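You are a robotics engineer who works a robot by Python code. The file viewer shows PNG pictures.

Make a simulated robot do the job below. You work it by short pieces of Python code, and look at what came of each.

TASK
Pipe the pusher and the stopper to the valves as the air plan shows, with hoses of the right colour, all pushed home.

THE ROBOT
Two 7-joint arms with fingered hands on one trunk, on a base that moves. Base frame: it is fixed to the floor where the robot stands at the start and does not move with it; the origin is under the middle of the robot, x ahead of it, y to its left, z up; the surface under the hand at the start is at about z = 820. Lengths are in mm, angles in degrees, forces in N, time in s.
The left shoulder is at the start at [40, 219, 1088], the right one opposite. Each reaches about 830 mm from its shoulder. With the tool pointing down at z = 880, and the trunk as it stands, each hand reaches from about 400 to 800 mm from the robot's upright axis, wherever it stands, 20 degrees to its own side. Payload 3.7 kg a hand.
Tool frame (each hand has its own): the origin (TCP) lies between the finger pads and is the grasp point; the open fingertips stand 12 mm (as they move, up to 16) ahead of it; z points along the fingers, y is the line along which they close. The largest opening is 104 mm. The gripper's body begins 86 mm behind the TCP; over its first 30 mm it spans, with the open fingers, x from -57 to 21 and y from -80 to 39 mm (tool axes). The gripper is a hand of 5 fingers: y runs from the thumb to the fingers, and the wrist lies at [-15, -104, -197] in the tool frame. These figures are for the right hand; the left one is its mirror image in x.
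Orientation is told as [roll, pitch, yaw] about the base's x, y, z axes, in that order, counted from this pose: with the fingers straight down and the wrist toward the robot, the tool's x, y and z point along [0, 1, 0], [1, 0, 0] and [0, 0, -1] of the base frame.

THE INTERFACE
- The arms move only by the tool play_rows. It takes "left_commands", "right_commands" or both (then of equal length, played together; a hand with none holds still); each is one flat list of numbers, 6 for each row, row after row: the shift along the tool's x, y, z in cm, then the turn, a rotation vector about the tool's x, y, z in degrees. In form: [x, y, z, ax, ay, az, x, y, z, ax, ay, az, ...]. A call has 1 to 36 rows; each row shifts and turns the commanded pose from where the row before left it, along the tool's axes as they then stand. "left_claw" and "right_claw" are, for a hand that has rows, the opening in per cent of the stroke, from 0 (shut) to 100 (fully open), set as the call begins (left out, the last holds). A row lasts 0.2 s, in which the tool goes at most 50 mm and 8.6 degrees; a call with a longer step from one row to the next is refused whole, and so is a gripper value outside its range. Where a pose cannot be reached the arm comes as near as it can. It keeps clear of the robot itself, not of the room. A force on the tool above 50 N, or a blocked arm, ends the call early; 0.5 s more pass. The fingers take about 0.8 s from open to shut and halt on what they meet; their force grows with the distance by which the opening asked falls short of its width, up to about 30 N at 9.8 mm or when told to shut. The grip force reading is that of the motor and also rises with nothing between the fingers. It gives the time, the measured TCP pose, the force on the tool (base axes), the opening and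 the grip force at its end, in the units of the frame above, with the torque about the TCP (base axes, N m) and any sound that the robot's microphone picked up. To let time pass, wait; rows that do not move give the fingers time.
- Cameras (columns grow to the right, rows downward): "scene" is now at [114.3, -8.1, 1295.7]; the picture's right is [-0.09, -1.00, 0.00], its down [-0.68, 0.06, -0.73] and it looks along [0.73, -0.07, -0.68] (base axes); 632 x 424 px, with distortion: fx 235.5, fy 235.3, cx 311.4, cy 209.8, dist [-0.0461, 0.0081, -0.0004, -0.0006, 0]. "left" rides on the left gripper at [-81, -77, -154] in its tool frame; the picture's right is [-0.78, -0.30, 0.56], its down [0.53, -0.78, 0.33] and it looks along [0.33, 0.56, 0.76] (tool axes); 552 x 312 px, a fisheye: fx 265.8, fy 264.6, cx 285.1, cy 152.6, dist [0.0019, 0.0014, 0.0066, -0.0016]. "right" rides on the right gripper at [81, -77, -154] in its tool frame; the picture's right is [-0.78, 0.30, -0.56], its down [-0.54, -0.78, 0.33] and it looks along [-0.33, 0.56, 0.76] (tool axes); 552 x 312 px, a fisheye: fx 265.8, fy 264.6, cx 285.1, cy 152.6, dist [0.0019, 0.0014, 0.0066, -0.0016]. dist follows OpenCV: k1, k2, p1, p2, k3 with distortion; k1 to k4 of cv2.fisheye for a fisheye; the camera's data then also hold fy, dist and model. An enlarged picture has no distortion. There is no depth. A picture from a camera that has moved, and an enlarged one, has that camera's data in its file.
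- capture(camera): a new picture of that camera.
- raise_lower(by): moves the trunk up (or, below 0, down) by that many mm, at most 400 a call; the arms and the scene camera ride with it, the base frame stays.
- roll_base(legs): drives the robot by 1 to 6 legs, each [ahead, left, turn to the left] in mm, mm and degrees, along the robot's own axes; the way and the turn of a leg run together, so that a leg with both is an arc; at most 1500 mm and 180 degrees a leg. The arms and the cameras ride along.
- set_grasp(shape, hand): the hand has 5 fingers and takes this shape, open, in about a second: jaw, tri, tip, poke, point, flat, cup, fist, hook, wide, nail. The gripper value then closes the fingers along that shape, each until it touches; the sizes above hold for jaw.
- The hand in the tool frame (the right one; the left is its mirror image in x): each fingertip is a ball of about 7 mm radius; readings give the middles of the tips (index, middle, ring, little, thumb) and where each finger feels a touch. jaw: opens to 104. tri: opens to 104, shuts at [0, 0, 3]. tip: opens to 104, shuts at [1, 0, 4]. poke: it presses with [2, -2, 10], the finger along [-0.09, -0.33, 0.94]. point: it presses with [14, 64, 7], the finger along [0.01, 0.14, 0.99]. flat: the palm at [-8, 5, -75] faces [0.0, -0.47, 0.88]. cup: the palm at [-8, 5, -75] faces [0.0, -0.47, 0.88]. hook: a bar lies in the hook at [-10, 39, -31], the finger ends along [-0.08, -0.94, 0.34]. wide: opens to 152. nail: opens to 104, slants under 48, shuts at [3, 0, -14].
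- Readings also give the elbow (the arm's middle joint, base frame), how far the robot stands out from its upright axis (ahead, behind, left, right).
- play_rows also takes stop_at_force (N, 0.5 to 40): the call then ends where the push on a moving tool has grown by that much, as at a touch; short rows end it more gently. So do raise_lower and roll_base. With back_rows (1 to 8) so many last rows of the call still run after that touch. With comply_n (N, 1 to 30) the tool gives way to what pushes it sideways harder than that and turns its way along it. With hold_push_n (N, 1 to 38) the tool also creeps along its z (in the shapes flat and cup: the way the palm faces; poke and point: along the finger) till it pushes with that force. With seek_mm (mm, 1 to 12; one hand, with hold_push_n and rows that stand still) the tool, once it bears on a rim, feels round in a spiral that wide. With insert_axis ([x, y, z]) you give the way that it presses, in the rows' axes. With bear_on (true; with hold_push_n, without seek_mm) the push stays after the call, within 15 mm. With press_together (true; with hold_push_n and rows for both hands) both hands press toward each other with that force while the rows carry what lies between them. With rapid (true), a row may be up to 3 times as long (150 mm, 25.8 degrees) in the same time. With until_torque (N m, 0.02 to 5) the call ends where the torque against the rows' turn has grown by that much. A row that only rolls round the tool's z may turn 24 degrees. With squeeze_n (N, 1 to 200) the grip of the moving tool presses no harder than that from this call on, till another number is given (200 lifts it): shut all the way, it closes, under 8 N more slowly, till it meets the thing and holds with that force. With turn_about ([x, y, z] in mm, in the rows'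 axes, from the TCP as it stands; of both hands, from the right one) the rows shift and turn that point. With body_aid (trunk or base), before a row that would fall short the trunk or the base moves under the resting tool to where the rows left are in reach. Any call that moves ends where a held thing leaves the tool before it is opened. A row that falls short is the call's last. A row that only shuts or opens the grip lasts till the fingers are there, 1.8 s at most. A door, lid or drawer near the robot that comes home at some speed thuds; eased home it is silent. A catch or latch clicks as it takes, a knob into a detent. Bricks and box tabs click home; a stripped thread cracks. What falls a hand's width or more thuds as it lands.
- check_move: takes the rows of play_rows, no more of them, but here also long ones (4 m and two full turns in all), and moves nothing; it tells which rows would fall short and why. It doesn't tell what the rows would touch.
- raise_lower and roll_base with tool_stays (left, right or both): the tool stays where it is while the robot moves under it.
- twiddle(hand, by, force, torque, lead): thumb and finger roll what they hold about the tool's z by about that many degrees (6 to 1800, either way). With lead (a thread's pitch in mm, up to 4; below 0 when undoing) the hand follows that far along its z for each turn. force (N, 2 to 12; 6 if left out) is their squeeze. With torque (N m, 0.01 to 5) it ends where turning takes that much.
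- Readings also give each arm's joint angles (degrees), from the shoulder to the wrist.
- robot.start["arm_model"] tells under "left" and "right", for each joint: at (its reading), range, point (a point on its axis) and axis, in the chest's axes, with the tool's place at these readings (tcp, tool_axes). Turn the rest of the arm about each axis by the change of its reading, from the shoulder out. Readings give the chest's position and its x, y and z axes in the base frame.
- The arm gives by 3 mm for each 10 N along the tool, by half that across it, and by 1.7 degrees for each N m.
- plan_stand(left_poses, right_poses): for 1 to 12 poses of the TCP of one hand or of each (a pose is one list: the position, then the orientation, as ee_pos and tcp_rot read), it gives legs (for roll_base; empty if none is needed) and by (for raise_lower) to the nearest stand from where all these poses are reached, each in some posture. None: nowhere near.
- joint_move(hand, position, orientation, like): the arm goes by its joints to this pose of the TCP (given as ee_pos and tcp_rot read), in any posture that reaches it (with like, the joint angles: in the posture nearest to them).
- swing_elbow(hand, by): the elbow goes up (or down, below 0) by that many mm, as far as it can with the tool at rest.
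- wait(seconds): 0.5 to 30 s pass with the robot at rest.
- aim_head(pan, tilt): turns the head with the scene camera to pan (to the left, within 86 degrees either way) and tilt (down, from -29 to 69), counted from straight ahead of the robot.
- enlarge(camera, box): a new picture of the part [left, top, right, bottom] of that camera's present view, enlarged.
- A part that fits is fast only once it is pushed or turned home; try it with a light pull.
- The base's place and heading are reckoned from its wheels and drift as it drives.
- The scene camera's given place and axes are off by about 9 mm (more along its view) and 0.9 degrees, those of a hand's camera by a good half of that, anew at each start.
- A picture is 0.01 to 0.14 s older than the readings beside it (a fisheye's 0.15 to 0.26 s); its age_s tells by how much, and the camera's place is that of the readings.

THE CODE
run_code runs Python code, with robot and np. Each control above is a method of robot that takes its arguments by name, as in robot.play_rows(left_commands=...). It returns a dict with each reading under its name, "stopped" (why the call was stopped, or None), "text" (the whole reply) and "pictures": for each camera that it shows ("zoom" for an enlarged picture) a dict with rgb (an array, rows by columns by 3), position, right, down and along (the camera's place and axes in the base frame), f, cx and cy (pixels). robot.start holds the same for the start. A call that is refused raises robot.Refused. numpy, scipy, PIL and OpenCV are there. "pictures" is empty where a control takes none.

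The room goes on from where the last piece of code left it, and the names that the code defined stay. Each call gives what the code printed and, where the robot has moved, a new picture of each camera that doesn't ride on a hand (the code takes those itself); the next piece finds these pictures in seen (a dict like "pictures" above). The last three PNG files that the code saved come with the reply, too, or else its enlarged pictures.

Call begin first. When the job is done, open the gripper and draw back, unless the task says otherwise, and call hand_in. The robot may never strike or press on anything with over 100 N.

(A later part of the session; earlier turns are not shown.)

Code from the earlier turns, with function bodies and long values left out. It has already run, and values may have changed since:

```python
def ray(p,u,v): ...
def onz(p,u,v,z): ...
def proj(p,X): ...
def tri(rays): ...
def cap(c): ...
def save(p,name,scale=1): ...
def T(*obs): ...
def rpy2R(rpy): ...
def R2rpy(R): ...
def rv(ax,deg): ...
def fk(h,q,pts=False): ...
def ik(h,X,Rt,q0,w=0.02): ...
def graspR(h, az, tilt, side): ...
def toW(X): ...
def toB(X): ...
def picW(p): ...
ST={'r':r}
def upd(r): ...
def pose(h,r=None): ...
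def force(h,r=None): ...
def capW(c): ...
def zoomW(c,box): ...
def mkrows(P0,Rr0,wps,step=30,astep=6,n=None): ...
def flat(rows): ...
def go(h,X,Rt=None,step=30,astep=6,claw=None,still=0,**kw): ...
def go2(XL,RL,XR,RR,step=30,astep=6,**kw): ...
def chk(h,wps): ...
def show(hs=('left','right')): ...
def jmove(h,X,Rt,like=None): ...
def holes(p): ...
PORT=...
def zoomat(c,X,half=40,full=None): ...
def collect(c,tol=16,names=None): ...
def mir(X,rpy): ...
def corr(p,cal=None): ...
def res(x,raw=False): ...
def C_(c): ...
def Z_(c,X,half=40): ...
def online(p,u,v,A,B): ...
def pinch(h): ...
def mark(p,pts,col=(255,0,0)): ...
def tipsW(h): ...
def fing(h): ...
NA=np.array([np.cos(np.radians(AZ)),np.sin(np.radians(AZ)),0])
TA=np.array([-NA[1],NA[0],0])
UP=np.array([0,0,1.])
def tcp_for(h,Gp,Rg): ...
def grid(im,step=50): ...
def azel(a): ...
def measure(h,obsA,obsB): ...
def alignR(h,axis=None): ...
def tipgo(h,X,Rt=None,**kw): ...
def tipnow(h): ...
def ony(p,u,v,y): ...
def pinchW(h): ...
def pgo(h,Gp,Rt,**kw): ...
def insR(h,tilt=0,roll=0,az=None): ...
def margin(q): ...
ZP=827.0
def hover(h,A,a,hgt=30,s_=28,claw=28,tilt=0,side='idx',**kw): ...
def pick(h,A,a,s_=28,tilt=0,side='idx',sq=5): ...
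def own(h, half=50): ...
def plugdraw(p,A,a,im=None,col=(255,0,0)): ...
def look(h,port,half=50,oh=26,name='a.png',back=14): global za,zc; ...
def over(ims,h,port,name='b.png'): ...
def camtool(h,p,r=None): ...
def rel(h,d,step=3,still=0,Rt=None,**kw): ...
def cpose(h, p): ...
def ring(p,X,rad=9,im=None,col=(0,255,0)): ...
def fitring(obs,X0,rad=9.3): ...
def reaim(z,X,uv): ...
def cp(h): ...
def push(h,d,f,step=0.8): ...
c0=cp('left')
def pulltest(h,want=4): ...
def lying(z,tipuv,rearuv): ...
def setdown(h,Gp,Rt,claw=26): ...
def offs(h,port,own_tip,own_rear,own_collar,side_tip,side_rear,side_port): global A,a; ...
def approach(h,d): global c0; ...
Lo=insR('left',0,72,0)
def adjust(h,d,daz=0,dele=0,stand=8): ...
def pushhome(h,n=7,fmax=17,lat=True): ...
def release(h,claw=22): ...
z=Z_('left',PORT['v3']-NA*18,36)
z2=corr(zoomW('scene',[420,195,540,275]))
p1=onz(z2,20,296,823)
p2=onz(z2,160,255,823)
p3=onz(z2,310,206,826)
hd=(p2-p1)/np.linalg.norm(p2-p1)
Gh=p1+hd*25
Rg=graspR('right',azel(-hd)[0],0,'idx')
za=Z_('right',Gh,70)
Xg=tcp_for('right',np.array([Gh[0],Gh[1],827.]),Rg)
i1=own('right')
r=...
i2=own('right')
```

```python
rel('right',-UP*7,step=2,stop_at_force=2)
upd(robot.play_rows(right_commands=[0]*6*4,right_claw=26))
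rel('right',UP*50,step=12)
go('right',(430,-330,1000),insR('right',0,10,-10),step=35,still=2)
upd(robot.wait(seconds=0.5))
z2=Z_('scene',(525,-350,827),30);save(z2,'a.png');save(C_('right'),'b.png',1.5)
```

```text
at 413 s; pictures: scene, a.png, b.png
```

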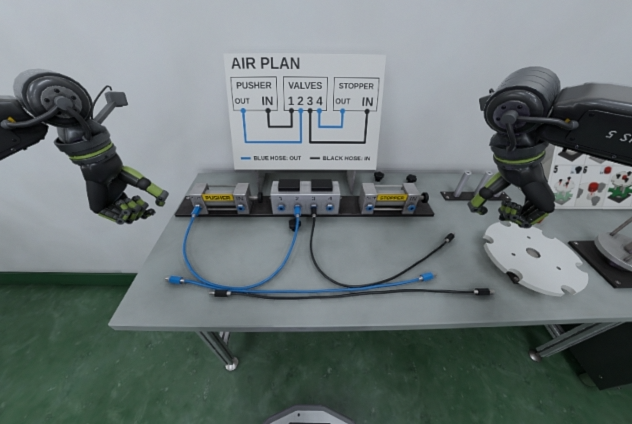

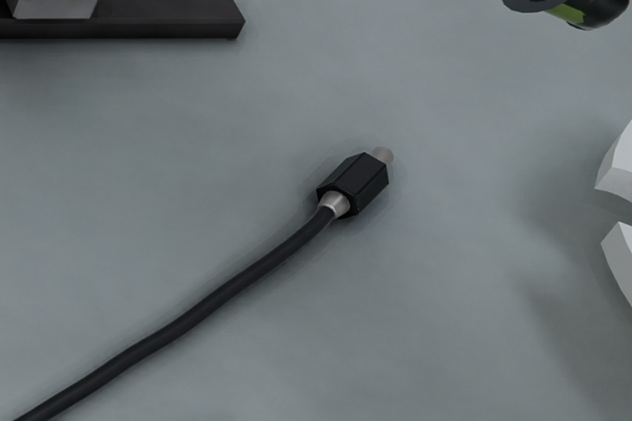

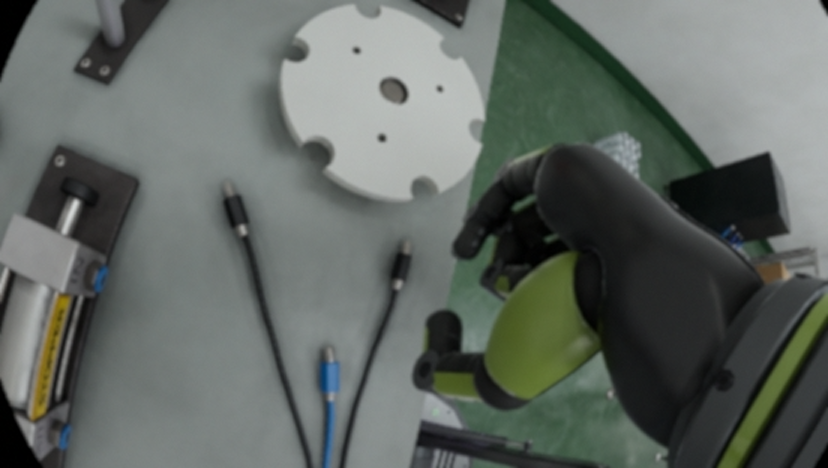

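```python
A,a=lying(z2,(383,155),(329,210))
go('right',(510,-350,930),graspR('right',-45,0,'idx'),step=30)
za=hover('right',A,a,hgt=35,claw=26)
if za is not None: save(plugdraw(za,A,a),'a.png')
```

```text
tip [ 552.8 -390.8  827. ] rear [ 523.6 -356.6  827. ] len 45.0 az -49.5
right [ 534.2 -368.6  848.6] rpy [   0.2    0.2 -139.2] F [ 0.4  0.3 -0. ] w 27.2 gf 0.1 q [99.5, 28.2, -123.9, 51.7, -79.1, 106.9, -23.6]
at 417 s; pictures: scene, a.png
```

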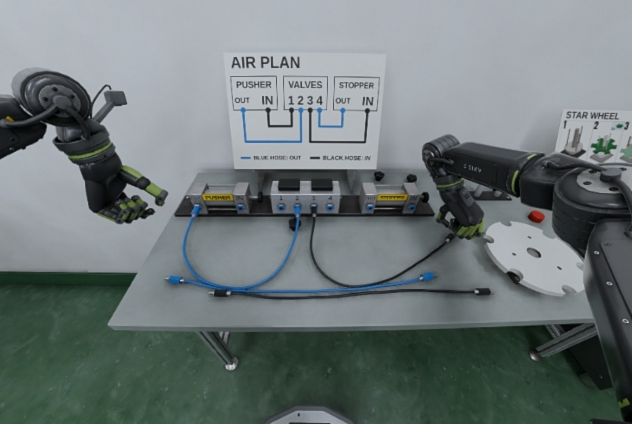

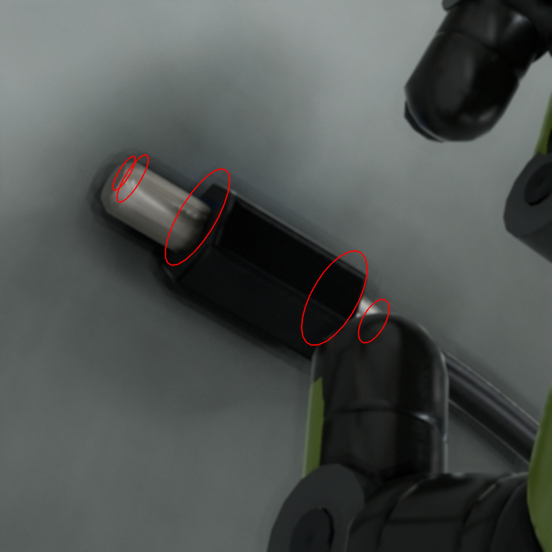

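```python
A2=onz(za,114,189,ZP);print(A2,A2-A)
A=A2
ok=pick('right',A,a,s_=28)
def deep(h):
    t_=ST['r'].get(h+'_touch')
    return bool(t_) and t_[0] is not None and t_[4] is not None and (t_[0][2]+t_[4][2])/2<-12.8 and ST['r'][h+'_gripper_width']>7
if ok and deep('right'):
    upd(robot.play_rows(right_commands=[0]*6*6,right_claw=0,squeeze_n=13));fing('right')
    Rr=insR('right',0,32)
    pgo('right',(540,-355,868),graspR('right',-40,0,'idx'),step=10)
    pgo('right',(555,-285,870),insR('right',0,25,-5),step=10,astep=4)
    pgo('right',PORT['sI']-NA*43-UP*1.0,Rr,step=6,astep=4,still=1)
    c=chk('left',[((490,-40,935),Lo)]);print(c[:60])
    go('left',(470,100,970),Lo,step=40);go('left',(490,-40,935),Lo,step=40,still=2)
    upd(robot.wait(seconds=0.5));show();fing('right')
    ims=look('right','sI',back=24,oh=30)
else: save(own('right'),'a.png')
```

```text
[ 556.  -389.9  827. ] [2.4 1.7 0. ]
STOPPED: stopped in row 8 (right hand): the force on the tool changed by as much as was asked; the commanded pose now lies on the row's line, as far along as the tool got
touch: pinch [ 536.6 -367.1  827.4] want [ 537.8 -368.6  827. ]
tips [2.1, 21.1, -14.2] [2.3, -22.1, -14.7] touch [[6.7, 17.8, -6.1], None, None, None, None]
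[ 536.7 -367.   827.3] [-0.7  0.2  2.2]
tips [2.0, 19.8, -13.9] [2.3, -22.1, -14.7] touch [[6.2, 16.0, -7.6], None, None, None, None]
shut [ 537.5 -367.6  826.5] 13.0 5.4
tips [3.7, 13.2, -13.5] [2.8, -15.0, -14.3] touch [[4.7, 10.9, -12.8], None, None, None, [2.7, -9.6, -14.0]]
lift [ 537.6 -367.2  836.3] 12.7 5.1
tips [3.7, 13.2, -13.5] [2.8, -15.0, -14.3] touch [[3.6, 8.7, -14.8], None, None, None, [3.2, -8.8, -13.5]]
tips [5.2, 9.9, -14.4] [2.1, -14.1, -15.1] touch [[4.0, 6.6, -15.3], None, None, None, [2.9, -9.1, -12.5]]
every row is in reach
left fingertips at the last pose, as n
left [490.2 -41.9 933.4] rpy [-0.3 72.2 89.8] F [0.4 0.1 0.1] w 23.4 gf 0.1 q [95.1, 31.0, -95.6, 93.9, -67.4, 56.0, -33.7]
right [ 567.1 -274.6  849.7] rpy [  0.2  31.8 -88.1] F [0.1 0.1 0.1] w 9.3 gf 13.2 q [100.9, 41.0, -111.6, 73.0, -82.6, 81.0, -61.7]
tips [2.5, 10.7, -14.6] [2.5, -13.7, -14.9] touch [[3.1, 7.7, -15.5], None, None, None, [2.4, -9.0, -13.4]]
at 435 s; pictures: scene, a.png
```

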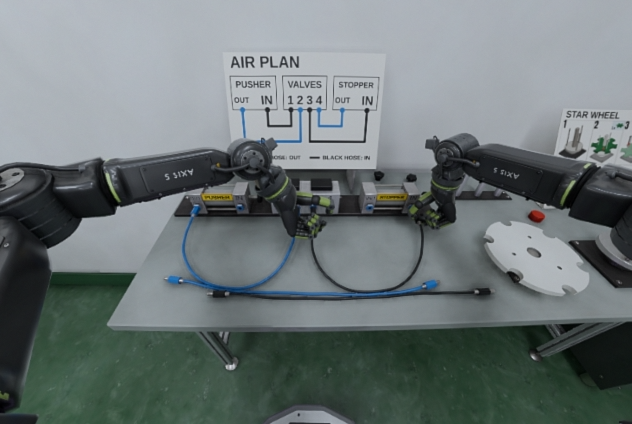

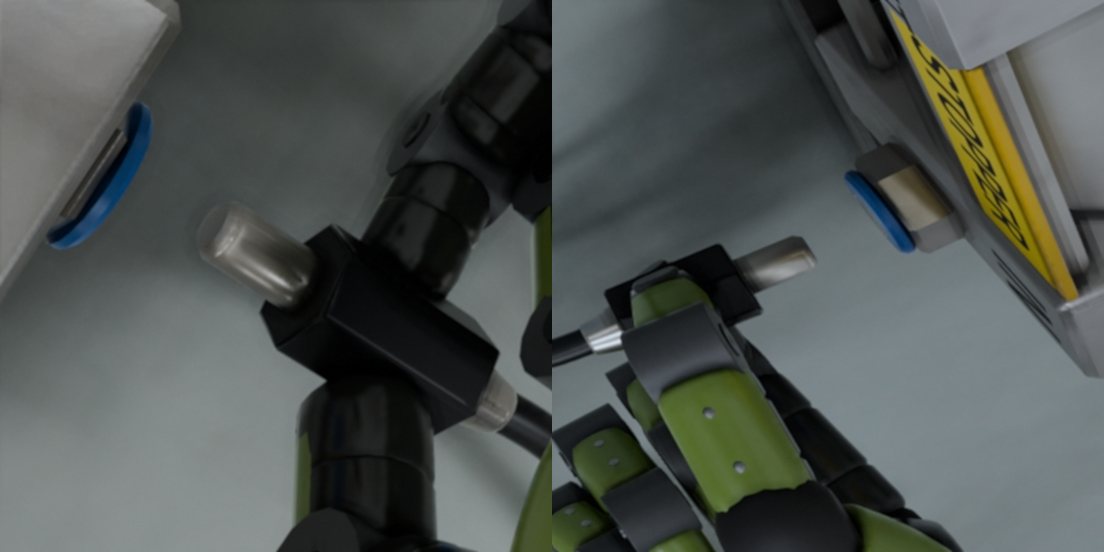

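```python
d=offs('right','sI',(213,228),(505,410),(98,175),(257,252),(35,340),(325,212))
```

```text
pred own [104.  158.7] pred side [330.4 216.4]
reaim deg 0.7
reaim deg 0.17
tip [ 598.4 -281.5  863.8] [0.6 0.6] rear [ 549.8 -283.   860.4] [0.6 0.6] len 48.7 az,el (1.8, 4.0) in hand [ 31.1  -0.7 -16. ] [100.  -4.  -6.]
tip-port (n,t,z) [-14.4  -2.2   0. ]
at 435 s; pictures: a.png
```

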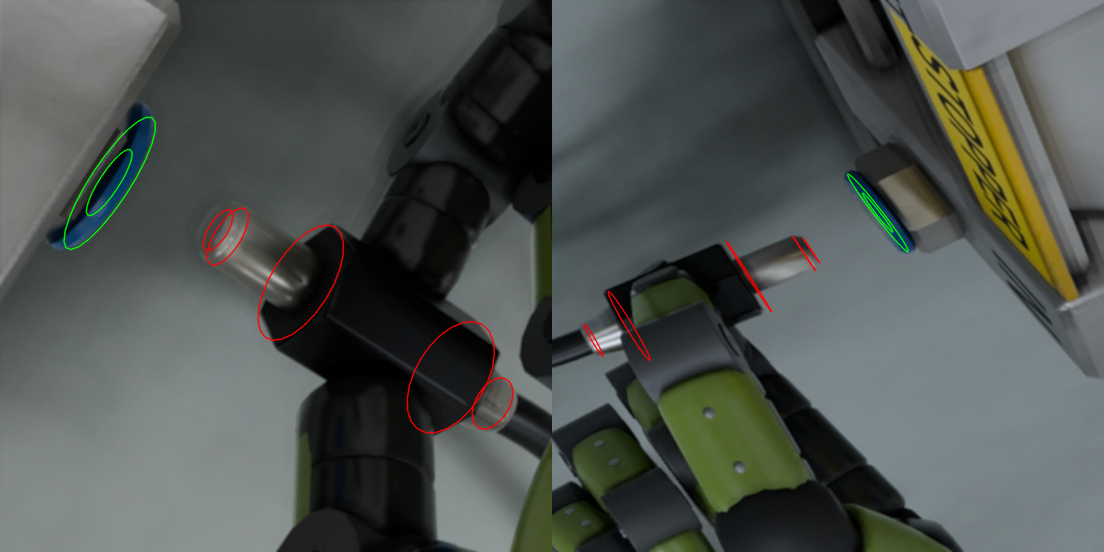

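```python
def approach(h,d):
    global c0
    c0=cp(h)
    rel(h,NA*(-d[0]-4)-TA*d[1]-UP*d[2],step=3,still=1)
    r=rel(h,NA*9,step=1.0,stop_at_force=2.5)
    upd(robot.play_rows(**{h+'_commands':[0]*6*3}))
    m=cp(h)-c0;dep=m@NA+d[0];print('moved',m,'depth',round(dep,1),'F',force(h));fing(h);return dep
def finish(h,a):
    # bring the pinch onto the port axis while going half in, then push home
    r=push(h,NA*4+(TA*(a@TA)+UP*a[2])*24,6)
    upd(robot.play_rows(**{h+'_commands':[0]*6*4,h+'_claw':0},squeeze_n=22));fing(h)
    return pushhome(h)
dep=approach('right',d)
if dep>2.2: snap=finish('right',a)
ims=look('right','sI',back=20,oh=30)
```

```text
STOPPED: stopped in row 10 (right hand): the force on the tool changed by as much as was asked; the commanded pose now lies on the row's line, as far along as the tool got
moved [17.1  2.5 -0.1] depth 2.8 F [-1.1 -0.4 -0.7]
tips [2.5, 10.7, -14.6] [2.5, -13.7, -14.9] touch [[3.3, 7.5, -13.8], None, None, None, [2.6, -8.8, -13.9]]
moved [17.6  1.7  0.3] F [-6.2 -1.3 -1.6] w 9.2 12.9 []
tips [2.5, 10.7, -14.6] [2.3, -13.6, -14.2] touch [[3.2, 7.3, -14.4], None, None, None, [1.9, -8.6, -13.8]]
tips [2.5, 10.8, -12.9] [2.1, -12.6, -14.7] touch [[2.1, 7.1, -13.1], None, None, None, [1.5, -8.4, -13.6]]
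moved [21.4  1.8 -0.2] F [-4.  -0.8 -0. ] w 8.1 22.3 []
moved [23.3  0.9  0. ] F [-7.  -1.5 -0.9] w 7.9 22.3 []
moved [24.   2.1  0.2] F [-11.2  -0.9  -1.2] w 8.0 22.2 []
moved [25.2  0.1 -1.6] F [-13.9  -1.3   0.6] w 8.1 21.8 []
moved [25.4  1.5  0.8] F [-16.7  -1.3   0.3] w 8.0 22.9 []
moved [28.2  1.8  0.8] F [-16.3  -0.4   0.4] w 8.4 21.5 []
moved [30.9  1.2  0.9] F [-14.9  -1.3  -0.1] w 8.4 22.1 ['heard: snap']
tips [5.0, 10.9, -13.7] [0.7, -13.5, -15.6] touch [[3.5, 7.3, -14.1], None, None, None, [1.0, -7.6, -15.1]]
at 454 s; pictures: scene, a.png
```

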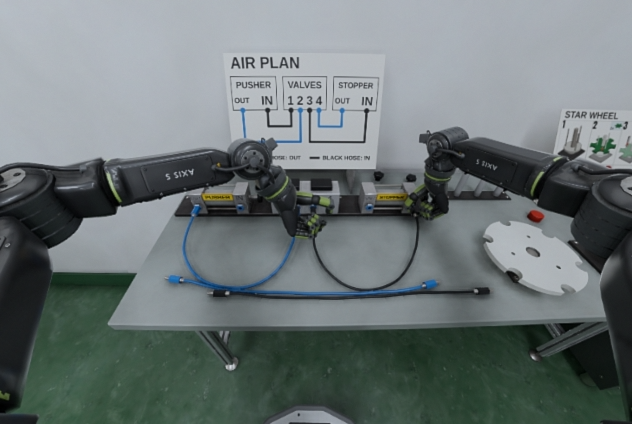

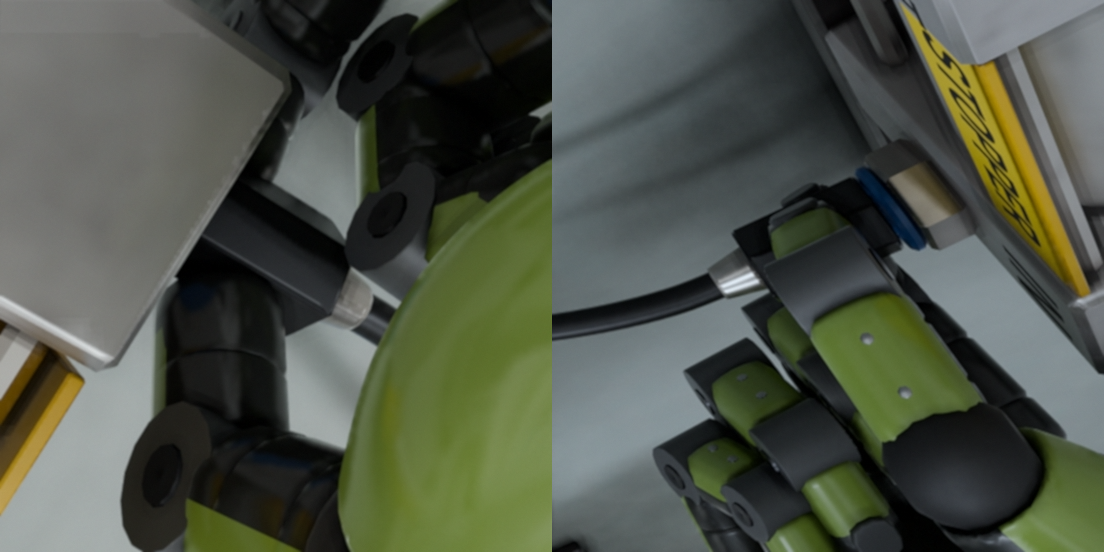

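```python
pulltest('right');release('right')
z=Z_('left',PORT['sI']-NA*18,30);save(z,'c.png')
rel('left',[0,0,40],step=20)
go('left',(450,330,1010),insR('left',0,40,0),step=40)
go('right',(450,-380,1010),insR('right',0,30,0),step=40,still=2)
upd(robot.wait(seconds=0.5))
zL=corr(zoomW('scene',[150,255,280,315]));zR=corr(zoomW('scene',[370,255,510,315]));save(zL,'a.png');save(zR,'b.png')
```

```text
pull [ 4.4  1.2 -1.4] moved [27.3  1.9  1.3]
tips [4.8, 9.9, -13.9] [3.8, -12.8, -15.5] touch [[5.0, 7.0, -13.8], None, None, None, [4.1, -9.0, -14.9]]
at 470 s; pictures: scene, c.png, a.png, b.png
```

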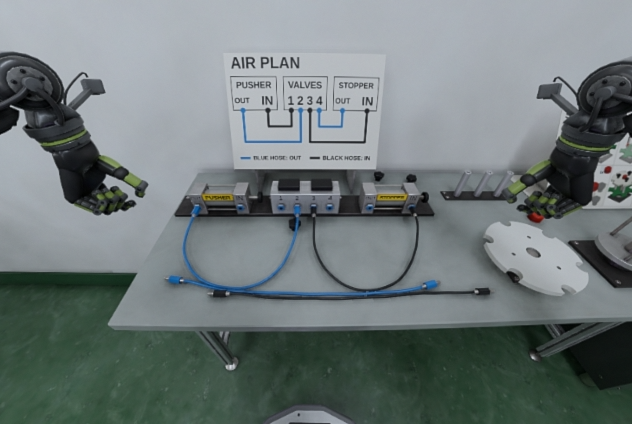

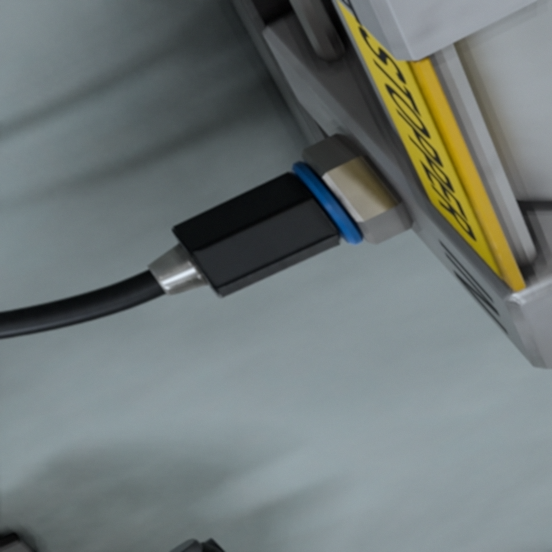

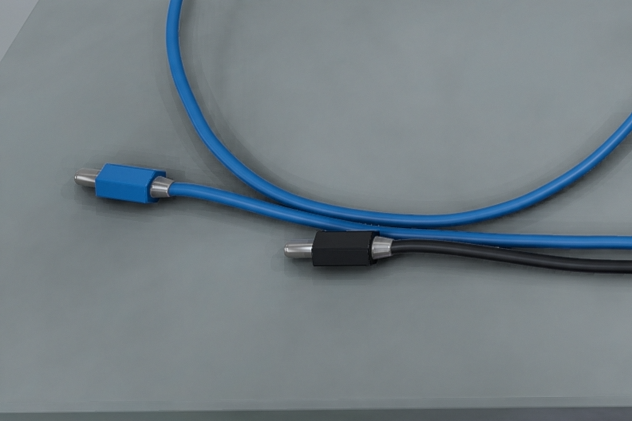

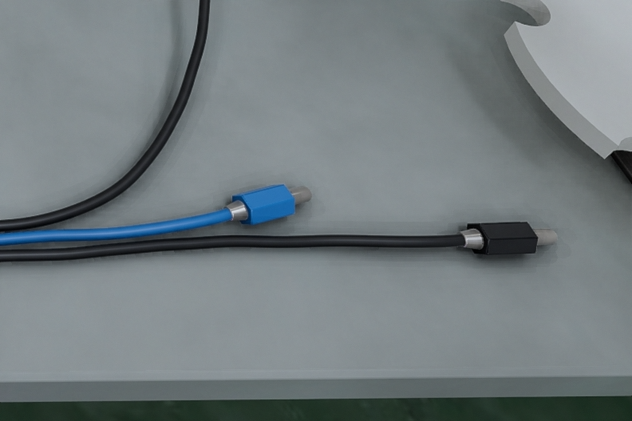

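```python
print('b2R');AR,aR=lying(zR,(308,193),(231,213))
print('k2R');AK,aK=lying(zR,(554,236),(463,239))
print('k2 hose',[onz(zR,*uv,823) for uv in [(100,251),(270,241),(380,241)]])
print('C',[onz(zR,*uv,823) for uv in [(0,226),(100,198),(150,155),(180,100)]])
print('edge',onz(zR,300,380,820),onz(zL,300,410,820))
print('b2L');AL,aL=lying(zL,(77,178),(171,187))
print('k2L');lying(zL,(285,251),(392,246))
print('A',[onz(zL,*uv,823) for uv in [(190,105),(220,152),(280,197),(400,222),(520,200),(620,135)]])
```

```text
b2R
tip [ 400.2 -289.8  827. ] rear [ 388.1 -245.   827. ] len 46.4 az -74.9
k2R
tip [ 377.6 -405.9  827. ] rear [ 375.4 -358.3  827. ] len 47.7 az -87.3
k2 hose [array([ 368.5, -173.4,  823. ]), array([ 375.1, -261.6,  823. ]), array([ 375.9, -318.1,  823. ])]
C [array([ 381.4, -125.4,  823. ]), array([ 398.1, -180.9,  823. ]), array([ 424.5, -215. ,  823. ]), array([ 461. , -242.8,  823. ])]
edge [ 308.1 -251.   820. ] [299. 200. 820.]
b2L
tip [399.8 336.3 827. ] rear [395.7 290.3 827. ] len 46.2 az 84.9
k2L
tip [364.4 226.2 827. ] rear [367.5 179.  827. ] len 47.3 az 93.7
A [array([444.3, 302.2, 823. ]), array([417.4, 276.9, 823. ]), array([393.6, 239.6, 823. ]), array([381.6, 179.9, 823. ]), array([393.6, 126.5, 823. ]), array([430. ,  83.4, 823. ])]
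at 470 s; pictures: none, as the robot has not moved
```

```python
upd(robot.set_grasp(shape='poke',hand='right'));upd(robot.set_grasp(shape='poke',hand='left'))
print(ST['r']['right_fingertips'][0],ST['r']['left_fingertips'][0])
FTS={'right':np.array([2.1,3.7,3.8]),'left':np.array([-2.1,3.7,3.8])}
def slide(h,G,dv,Rp):
    G=np.array(G,float);F=Rp@FTS[h]
    c=chk(h,[(G+UP*90-F,Rp),(G-F,Rp),(G+dv-F,Rp)])
    if not c.startswith('every'): print(c);return
    go(h,G+UP*90-F,Rp,step=30);go(h,G+UP*25-F,Rp,step=15,still=1)
    r=go(h,G+UP*8-F,Rp,step=4,stop_at_force=2)
    if not r['stopped']: r=go(h,G-UP*4-F,Rp,step=1.5,stop_at_force=2)
    P,R_=pose(h);tp=P+R_@FTS[h];print('tip',tp,ST['r'].get(h+'_touch'))
    if tp[2]<830:
        rel(h,UP*0.8,step=1);rel(h,dv,step=4,stop_at_force=5)
    rel(h,-np.array(dv)/np.linalg.norm(dv)*4+UP*60,step=12);show([h])
slide('right',(392,-325,827),np.array([-44,0,0.]),rpy2R([0,0,-15]))
slide('left',(418,306,827),np.array([-34,0,0.]),rpy2R([0,0,15]))
go2((420,380,980),insR('left',0,10,20),(420,-380,980),insR('right',0,10,-20),step=30)
upd(robot.set_grasp(shape='nail',hand='right'));upd(robot.set_grasp(shape='nail',hand='left'))
upd(robot.play_rows(left_commands=[0]*6*4,right_commands=[0]*6*4,left_claw=26,right_claw=26))
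zL=corr(zoomW('scene',[150,255,280,315]));zR=corr(zoomW('scene',[370,255,510,315]));save(zL,'a.png');save(zR,'b.png')
```

```text
[1.7, 0.8, 3.2] [-1.5, 5.2, 4.2]
STOPPED: stopped in row 8 (right hand): the force on the tool changed by as much as was asked; the commanded pose now lies on the row's line, as far along as the tool got
tip [ 389.7 -324.6  828.7] [[5.7, 5.1, 11.6], None, None, None, None]
right [ 344.9 -326.4  840.6] rpy [  0.2  -0.1 -14.9] F [-0.8  0.3  0.3] w 0.2 gf 0.0 q [100.6, 91.4, -114.4, 143.9, -137.7, 70.4, -102.9]
STOPPED: stopped in row 8 (left hand): the force on the tool changed by as much as was asked; the commanded pose now lies on the row's line, as far along as the tool got
tip [417.7 304.2 827.8] None
left [381.4 306.6 890.5] rpy [-0.  -0.2 14.7] F [ 0.4 -0.1  0.7] w 0.0 gf 0.1 q [99.7, 81.8, -100.6, 139.8, -126.0, 78.1, -103.0]
at 508 s; pictures: scene, a.png, b.png
```

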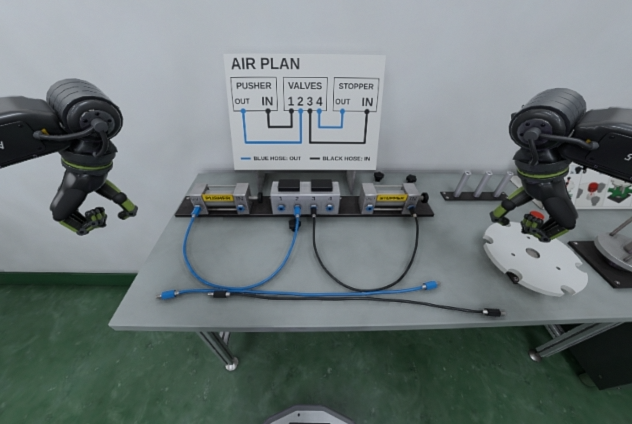

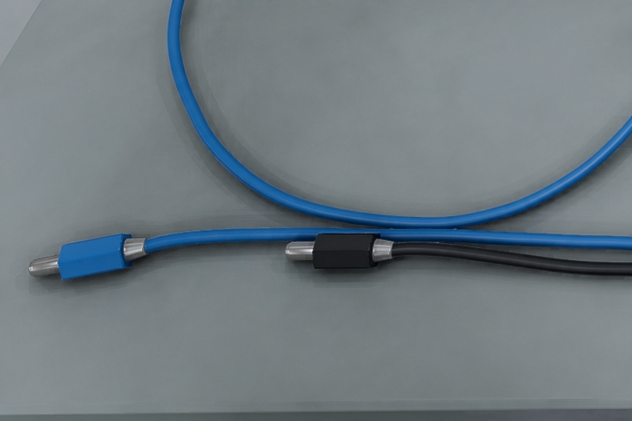

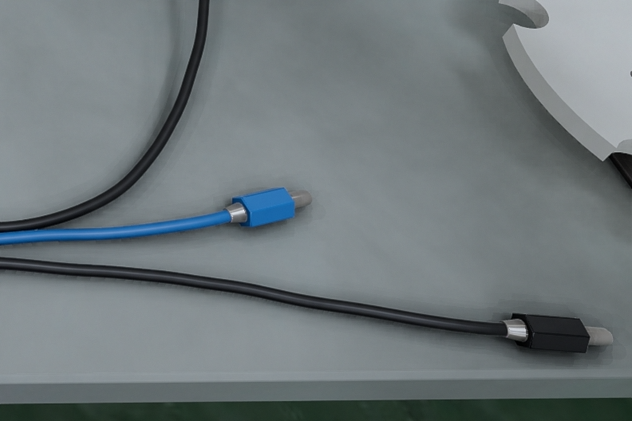

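```python
print('b2R');AR,aR=lying(zR,(308,197),(229,215))
print('k2 hose',[onz(zR,*uv,823) for uv in [(200,283),(270,294)]])
print('b2L');AL,aL=lying(zL,(30,268),(146,245))
go('left',(380,330,930),graspR('left',80,0,'idx'),step=30)
zaL=hover('left',AL,aL,hgt=35,claw=26)
go('right',(400,-290,930),graspR('right',-70,0,'idx'),step=30)
aR2=rv(UP,-7)@aR;GR=AR-aR*27
zaR=hover('right',GR+aR2*27,aR2,hgt=35,claw=26,s_=27)
save(np.hstack([plugdraw(zaL,AL,aL),plugdraw(zaR,AR,aR)]),'a.png');save(np.hstack([C_('left')['rgb'],C_('right')['rgb']]),'b.png',1.3)
```

```text
b2R
tip [ 399.2 -290.   827. ] rear [ 388.2 -244.6  827. ] len 46.7 az -76.4
k2 hose [array([ 353.5, -219.4,  823. ]), array([ 348.4, -252. ,  823. ])]
b2L
tip [356.  337.1 827. ] rear [367.6 290.7 827. ] len 47.8 az 104.0
left [364.7 304.8 848.5] rpy [   0.2   -0.1 -166. ] F [-0.  -0.2  0.1] w 27.5 gf 0.1 q [110.5, 53.4, -126.8, 95.4, -51.4, 94.3, 46.0]
right [ 390.  -260.9  849.1] rpy [  -0.4    0.  -173.3] F [-0.1 -0.2 -0.2] w 28.0 gf 0.0 q [107.4, 40.4, -124.4, 91.7, -54.4, 97.3, 34.4]
at 517 s; pictures: scene, a.png, b.png
```

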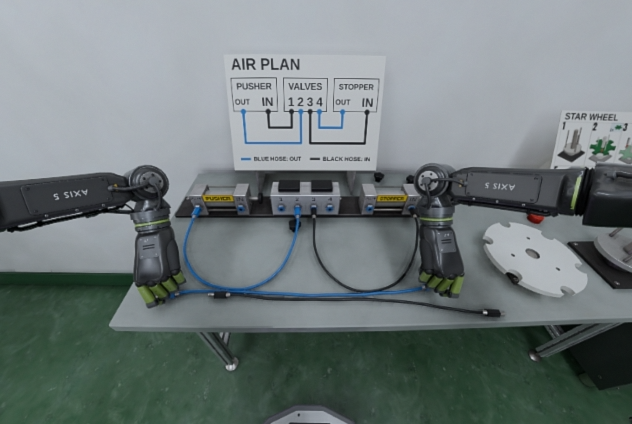

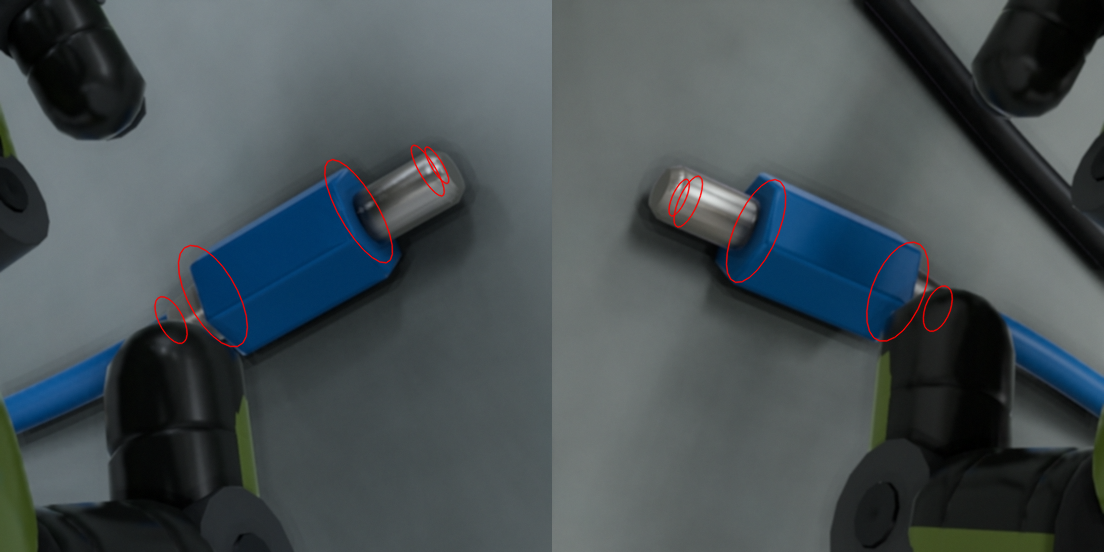

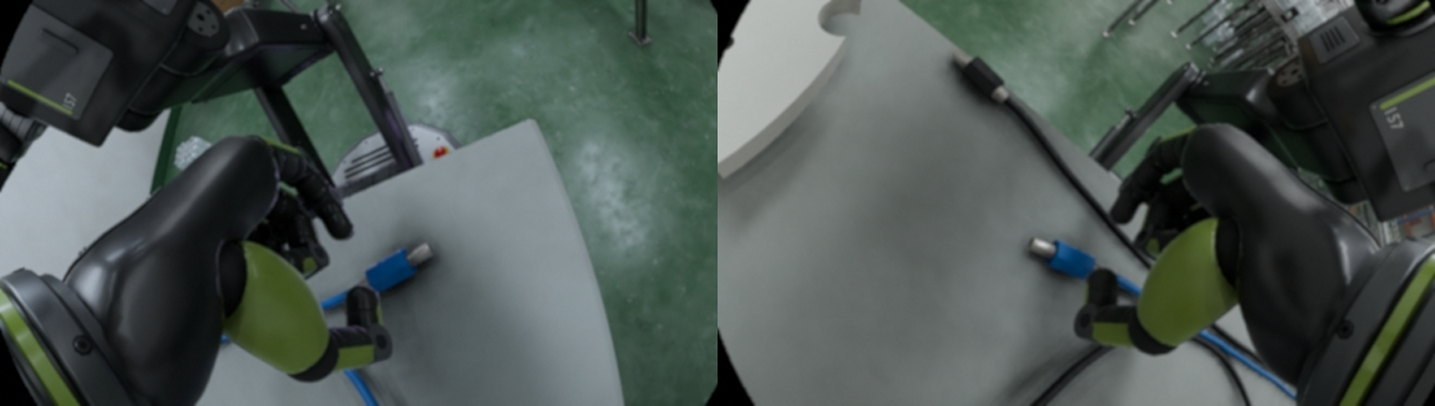

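```python
AL2=onz(zaL,452,178,ZP);AR2=onz(zaR,110,194,ZP);print(AL2-AL,AR2-AR)
GR=AR2-aR*27
okR=pick('right',GR+aR2*27,aR2,s_=27)
if okR: upd(robot.play_rows(right_commands=[0]*6*4,right_claw=0,squeeze_n=10));fing('right')
okL=pick('left',AL2,aL,s_=28)
if okL: upd(robot.play_rows(left_commands=[0]*6*4,left_claw=0,squeeze_n=12));fing('left')
print(deep('left'),deep('right'))
save(np.hstack([own('left')['rgb'],own('right')['rgb']]),'a.png')
RLd=graspR('left',-25,0,'idx');RRd=graspR('right',-35,0,'idx')
print(chk('left',[(tcp_for('left',(430,120,880),graspR('left',45,0,'idx')),graspR('left',45,0,'idx')),(tcp_for('left',(490,-85,880),RLd),RLd),(tcp_for('left',(490,-85,827),RLd),RLd)]))
print(chk('right',[(tcp_for('right',(545,-380,880),RRd),RRd),(tcp_for('right',(545,-380,827),RRd),RRd)]))
```

```text
[2.4 1.8 0. ] [ 1.1 -2.3  0. ]
STOPPED: stopped in row 8 (right hand): the force on the tool changed by as much as was asked; the commanded pose now lies on the row's line, as far along as the tool got
touch: pinch [ 395.9 -264.6  828. ] want [ 394.  -266.2  827. ]
tips [2.0, 19.6, -13.8] [2.2, -21.7, -14.9] touch [[6.1, 16.3, -7.0], None, None, None, None]
[ 395.8 -264.5  828.1] [-0.1 -0.5  2.7]
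tips [2.0, 19.6, -13.8] [2.2, -21.7, -14.9] touch [[5.3, 16.3, -7.1], None, None, None, None]
shut [ 397.1 -265.4  827.7] 12.7 5.5
tips [3.2, 11.6, -13.4] [2.8, -15.2, -15.4] touch [[4.1, 10.5, -13.1], None, None, None, [2.9, -9.3, -14.1]]
lift [ 396.9 -265.4  837. ] 11.8 4.9
tips [3.2, 11.6, -13.4] [2.8, -15.2, -15.4] touch [[3.9, 8.0, -15.5], None, None, None, [3.0, -8.5, -13.1]]
tips [3.6, 11.4, -14.0] [1.8, -14.9, -15.7] touch [[3.2, 7.0, -14.6], None, None, None, [2.4, -9.0, -12.4]]
STOPPED: stopped in row 9 (left hand): the force on the tool changed by as much as was asked; the commanded pose now lies on the row's line, as far along as the tool got
touch: pinch [365.3 310.  827.7] want [365.3 311.4 827. ]
tips [-1.8, 19.6, -14.3] [-2.2, -21.6, -15.4] touch [[-6.4, 16.1, -7.3], None, None, None, None]
[366.6 310.2 828.2] [0.4 0.2 2.9]
tips [-2.0, 21.2, -13.9] [-2.2, -21.6, -15.4] touch [[-5.7, 16.7, -6.6], None, None, None, None]
shut [365.  311.  826.7] 12.4 5.1
tips [-3.8, 11.5, -13.5] [-2.9, -14.6, -14.6] touch [[-3.6, 9.8, -13.1], None, None, None, [-2.9, -8.8, -12.6]]
lift [365.7 311.5 836.7] 11.8 5.0
tips [-3.8, 11.5, -13.5] [-2.9, -14.6, -14.6] touch [[-3.5, 6.7, -15.3], None, None, None, [-2.4, -8.9, -13.5]]
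tips [-5.1, 11.3, -14.3] [-2.7, -13.8, -14.9] touch [[-4.3, 6.4, -15.3], None, None, None, [-3.9, -9.0, -13.4]]
True True
every row is in reach
left fingertips at the last pose, as now bent (base frame): [[611.0, 123.0, 826.0], [591.0, 122.0, 870.0], [579.0, 132.0, 877.0], [569.0, 139.0, 882.0], [593.0, 106.0, 827.0]]
every row is in reach
right fingertips at the last pose, as now bent (base frame): [[554.0, -188.0, 825.0], [558.0, -172.0, 869.0], [549.0, -157.0, 876.0], [542.0, -147.0, 881.0], [573.0, -172.0, 826.0]]
at 535 s; pictures: scene, a.png
```

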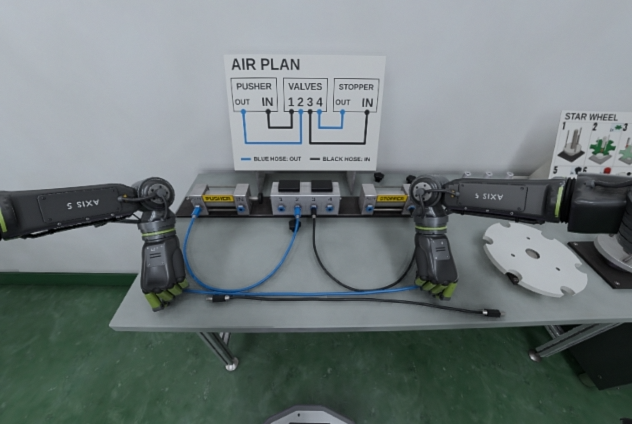

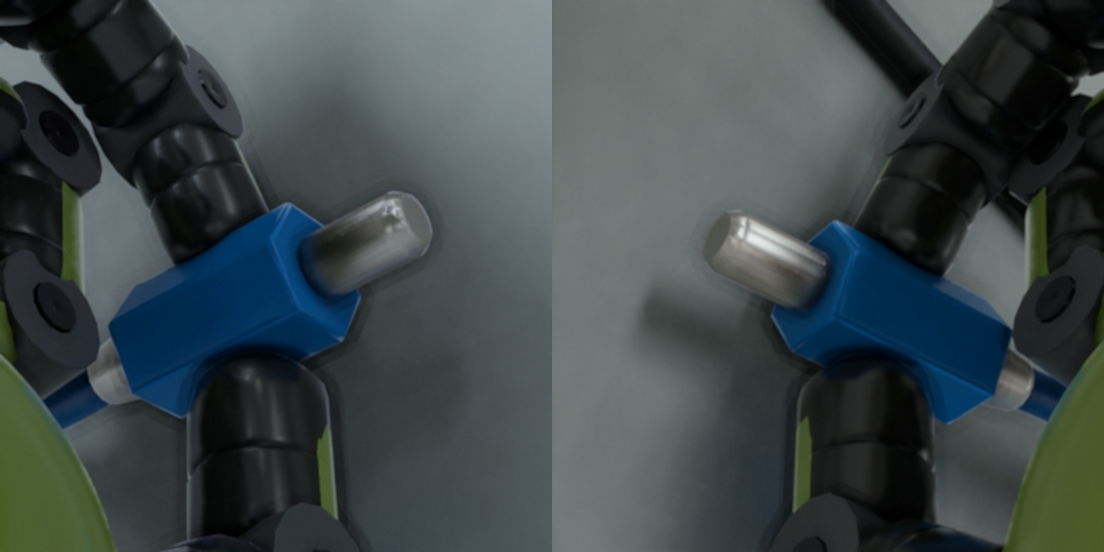

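```python
def W(h,G,az,roll=0): 
    Rt=insR(h,0,roll,az);return (tcp_for(h,G,Rt),Rt)
for G,az_ in [((515,-80,827),-25),((530,-85,827),-25),((540,-90,827),-30),((530,-85,827),-12)]:
    print(G,az_,chk('left',[W('left',(470,130,895),45),W('left',(G[0],G[1],885),az_),W('left',G,az_)]).split('\n')[0][:250])
for G,az_ in [((595,-410,827),0),((600,-425,827),-15)]:
    print(G,az_,chk('right',[W('right',(500,-350,895),-55),W('right',(G[0],G[1],885),az_),W('right',G,az_)]).split('\n')[0][:250])
```

```text
(515, -80, 827) -25 left hand would fall short: row 4 (row 4: the arm would meet the other arm; short by 6.0 mm and 0.0 degrees; the last pose is in reach with the trunk moved by -50.0 mm; with body_aid the robot looks for a place from which the rows are in reach)
(530, -85, 827) -25 left hand would fall short: row 4 (row 4: the arm would meet the other arm; short by 44.0 mm and 0.0 degrees; the last pose is in reach with the trunk moved by -50.0 mm; with body_aid the robot looks for a place from which the rows are in reach)
(540, -90, 827) -30 left hand would fall short: row 4 (row 4: the arm would meet the other arm; short by 45.0 mm and 0.0 degrees; the last pose is in reach with the trunk moved by -50.0 mm; with body_aid the robot looks for a place from which the rows are in reach)
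(530, -85, 827) -12 left hand would fall short: row 2, 3 (row 2: joint 2, 6 at its end (1 is at the shoulder); short by 25.0 mm and 6.0 degrees; no clear posture reaches the last pose from here; it does with the base 100.0 mm ahead and 0.0 to the left; it does with the 
(595, -410, 827) 0 every row is in reach
(600, -425, 827) -15 every row is in reach
at 535 s; pictures: scene
```

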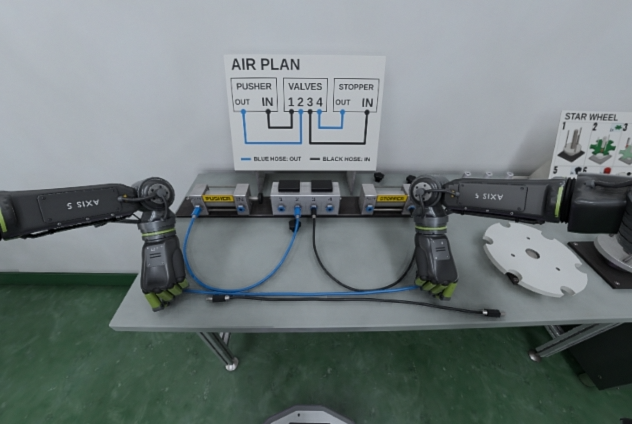

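```python
def both(GL,azL,GR,azR,**kw):
    a_=W('left',GL,azL);b_=W('right',GR,azR)
    return go2(a_[0],a_[1],b_[0],b_[1],step=12,astep=4,**kw)
both((385,285,885),88,(410,-262,885),-76)
both((480,130,897),45,(520,-355,895),-50)
both((520,10,895),5,(590,-415,888),-20)
fing('left');fing('right')
print(chk('left',[W('left',(530,-85,885),-28),W('left',(530,-85,827),-28)]).split('\n')[0][:300])
```

```text
tips [-5.1, 11.3, -14.3] [-4.8, -14.1, -15.7] touch [[-5.0, 7.1, -14.7], None, None, None, [-4.6, -9.3, -14.0]]
tips [3.6, 11.4, -14.0] [3.6, -14.6, -14.5] touch [[3.3, 7.0, -15.3], None, None, None, [2.8, -9.3, -14.2]]
every row is in reach
at 543 s; pictures: scene
```

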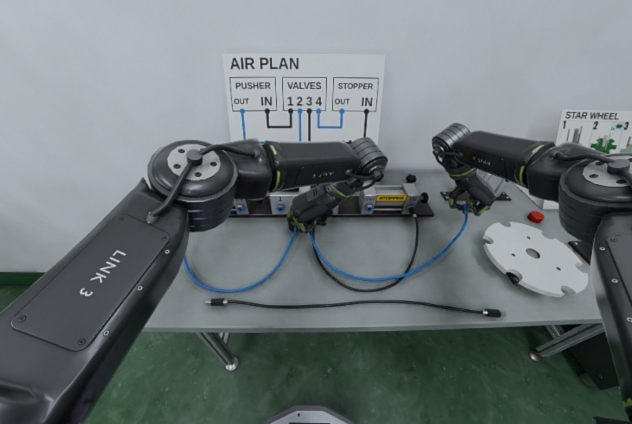

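```python
both((530,-85,885),-26,(595,-415,875),-10)
both((530,-85,845),-26,(595,-415,845),-10)
setdown('right',(595,-415),graspR('right',-10,0,'idx'))
setdown('left',(530,-85),graspR('left',-26,0,'idx'))
rel('left',[-10,10,40],step=15)
go('left',(450,300,990),insR('left',0,30,0),step=40)
go('right',(480,-400,990),insR('right',0,30,0),step=30,still=2)
upd(robot.wait(seconds=0.5))
z2=Z_('scene',(530,-85,827),40);save(z2,'a.png');S1=C_('scene');save(S1,'b.png',2)
```

```text
STOPPED: stopped in row 9 (right hand): the force on the tool changed by as much as was asked; the commanded pose now lies on the row's line, as far along as the tool got
down [ 595.5 -414.6  828.7]
STOPPED: stopped in row 9 (left hand): the force on the tool changed by as much as was asked; the commanded pose now lies on the row's line, as far along as the tool got
down [531.4 -83.6 826.7]
at 565 s; pictures: scene, a.png, b.png
```

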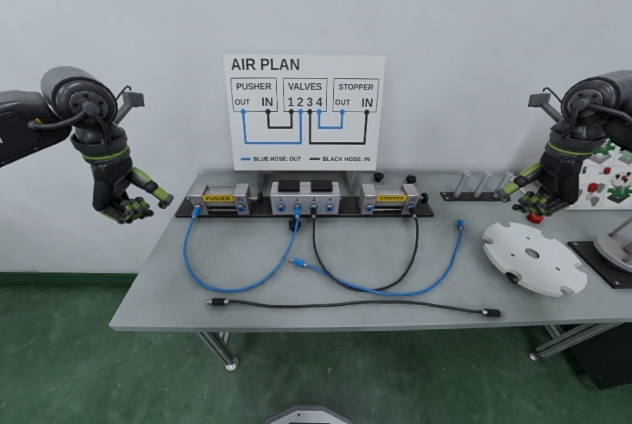

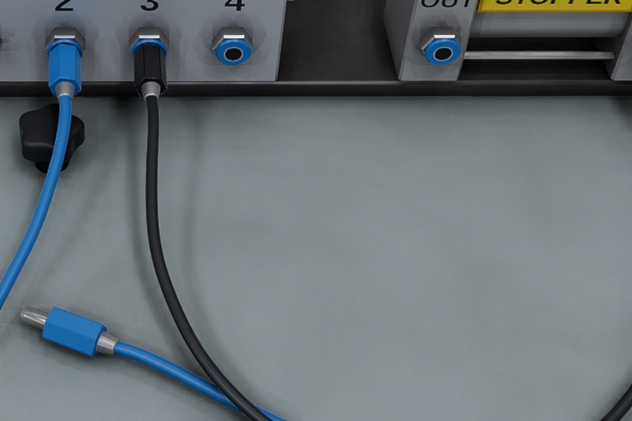

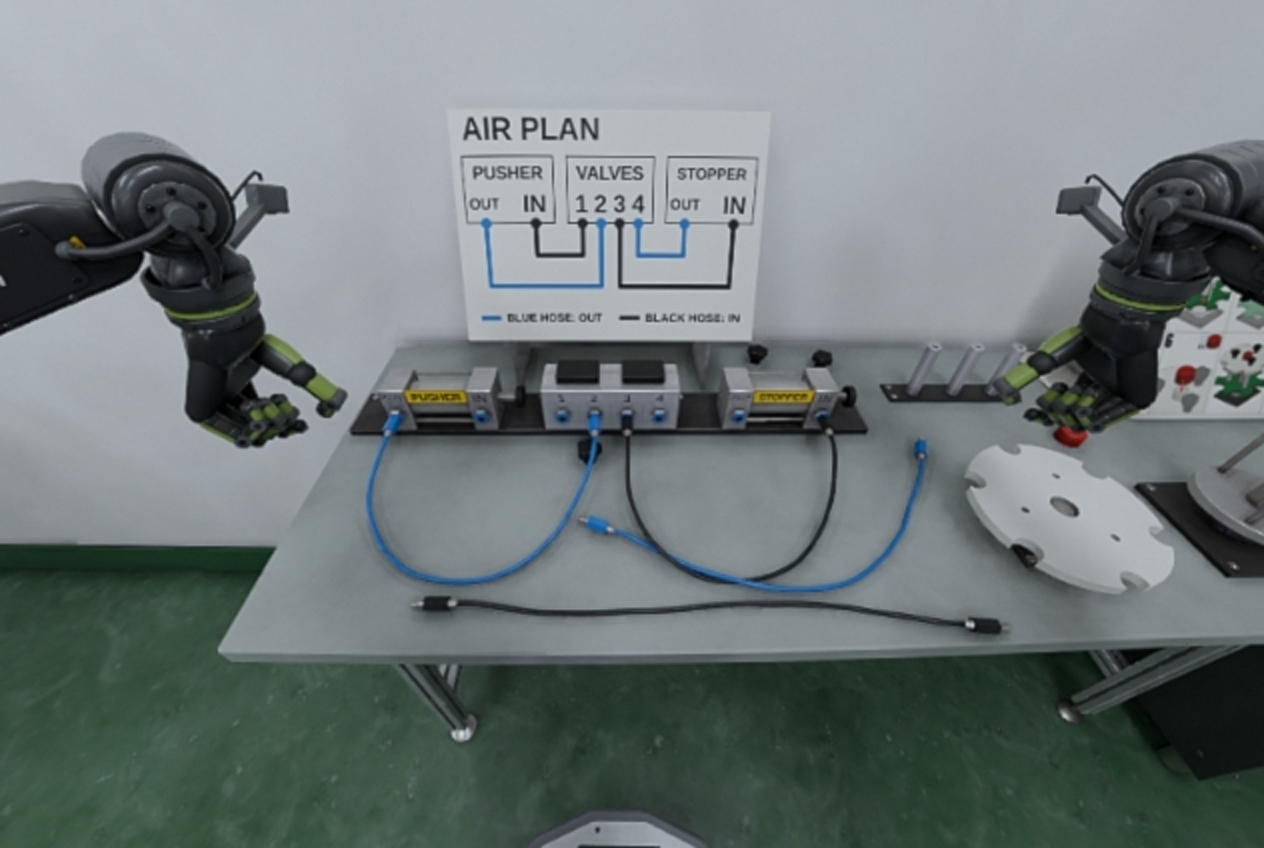

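```python
z2=Z_('scene',(595,-415,827),25);save(z2,'a.png')
go('right',(580,-415,900),graspR('right',-10,0,'idx'),step=30,claw=26,still=2)
upd(robot.wait(seconds=0.5))
za=Z_('right',(595,-415,827),45);save(za,'b.png')
```

```text
at 567 s; pictures: scene, a.png, b.png
```

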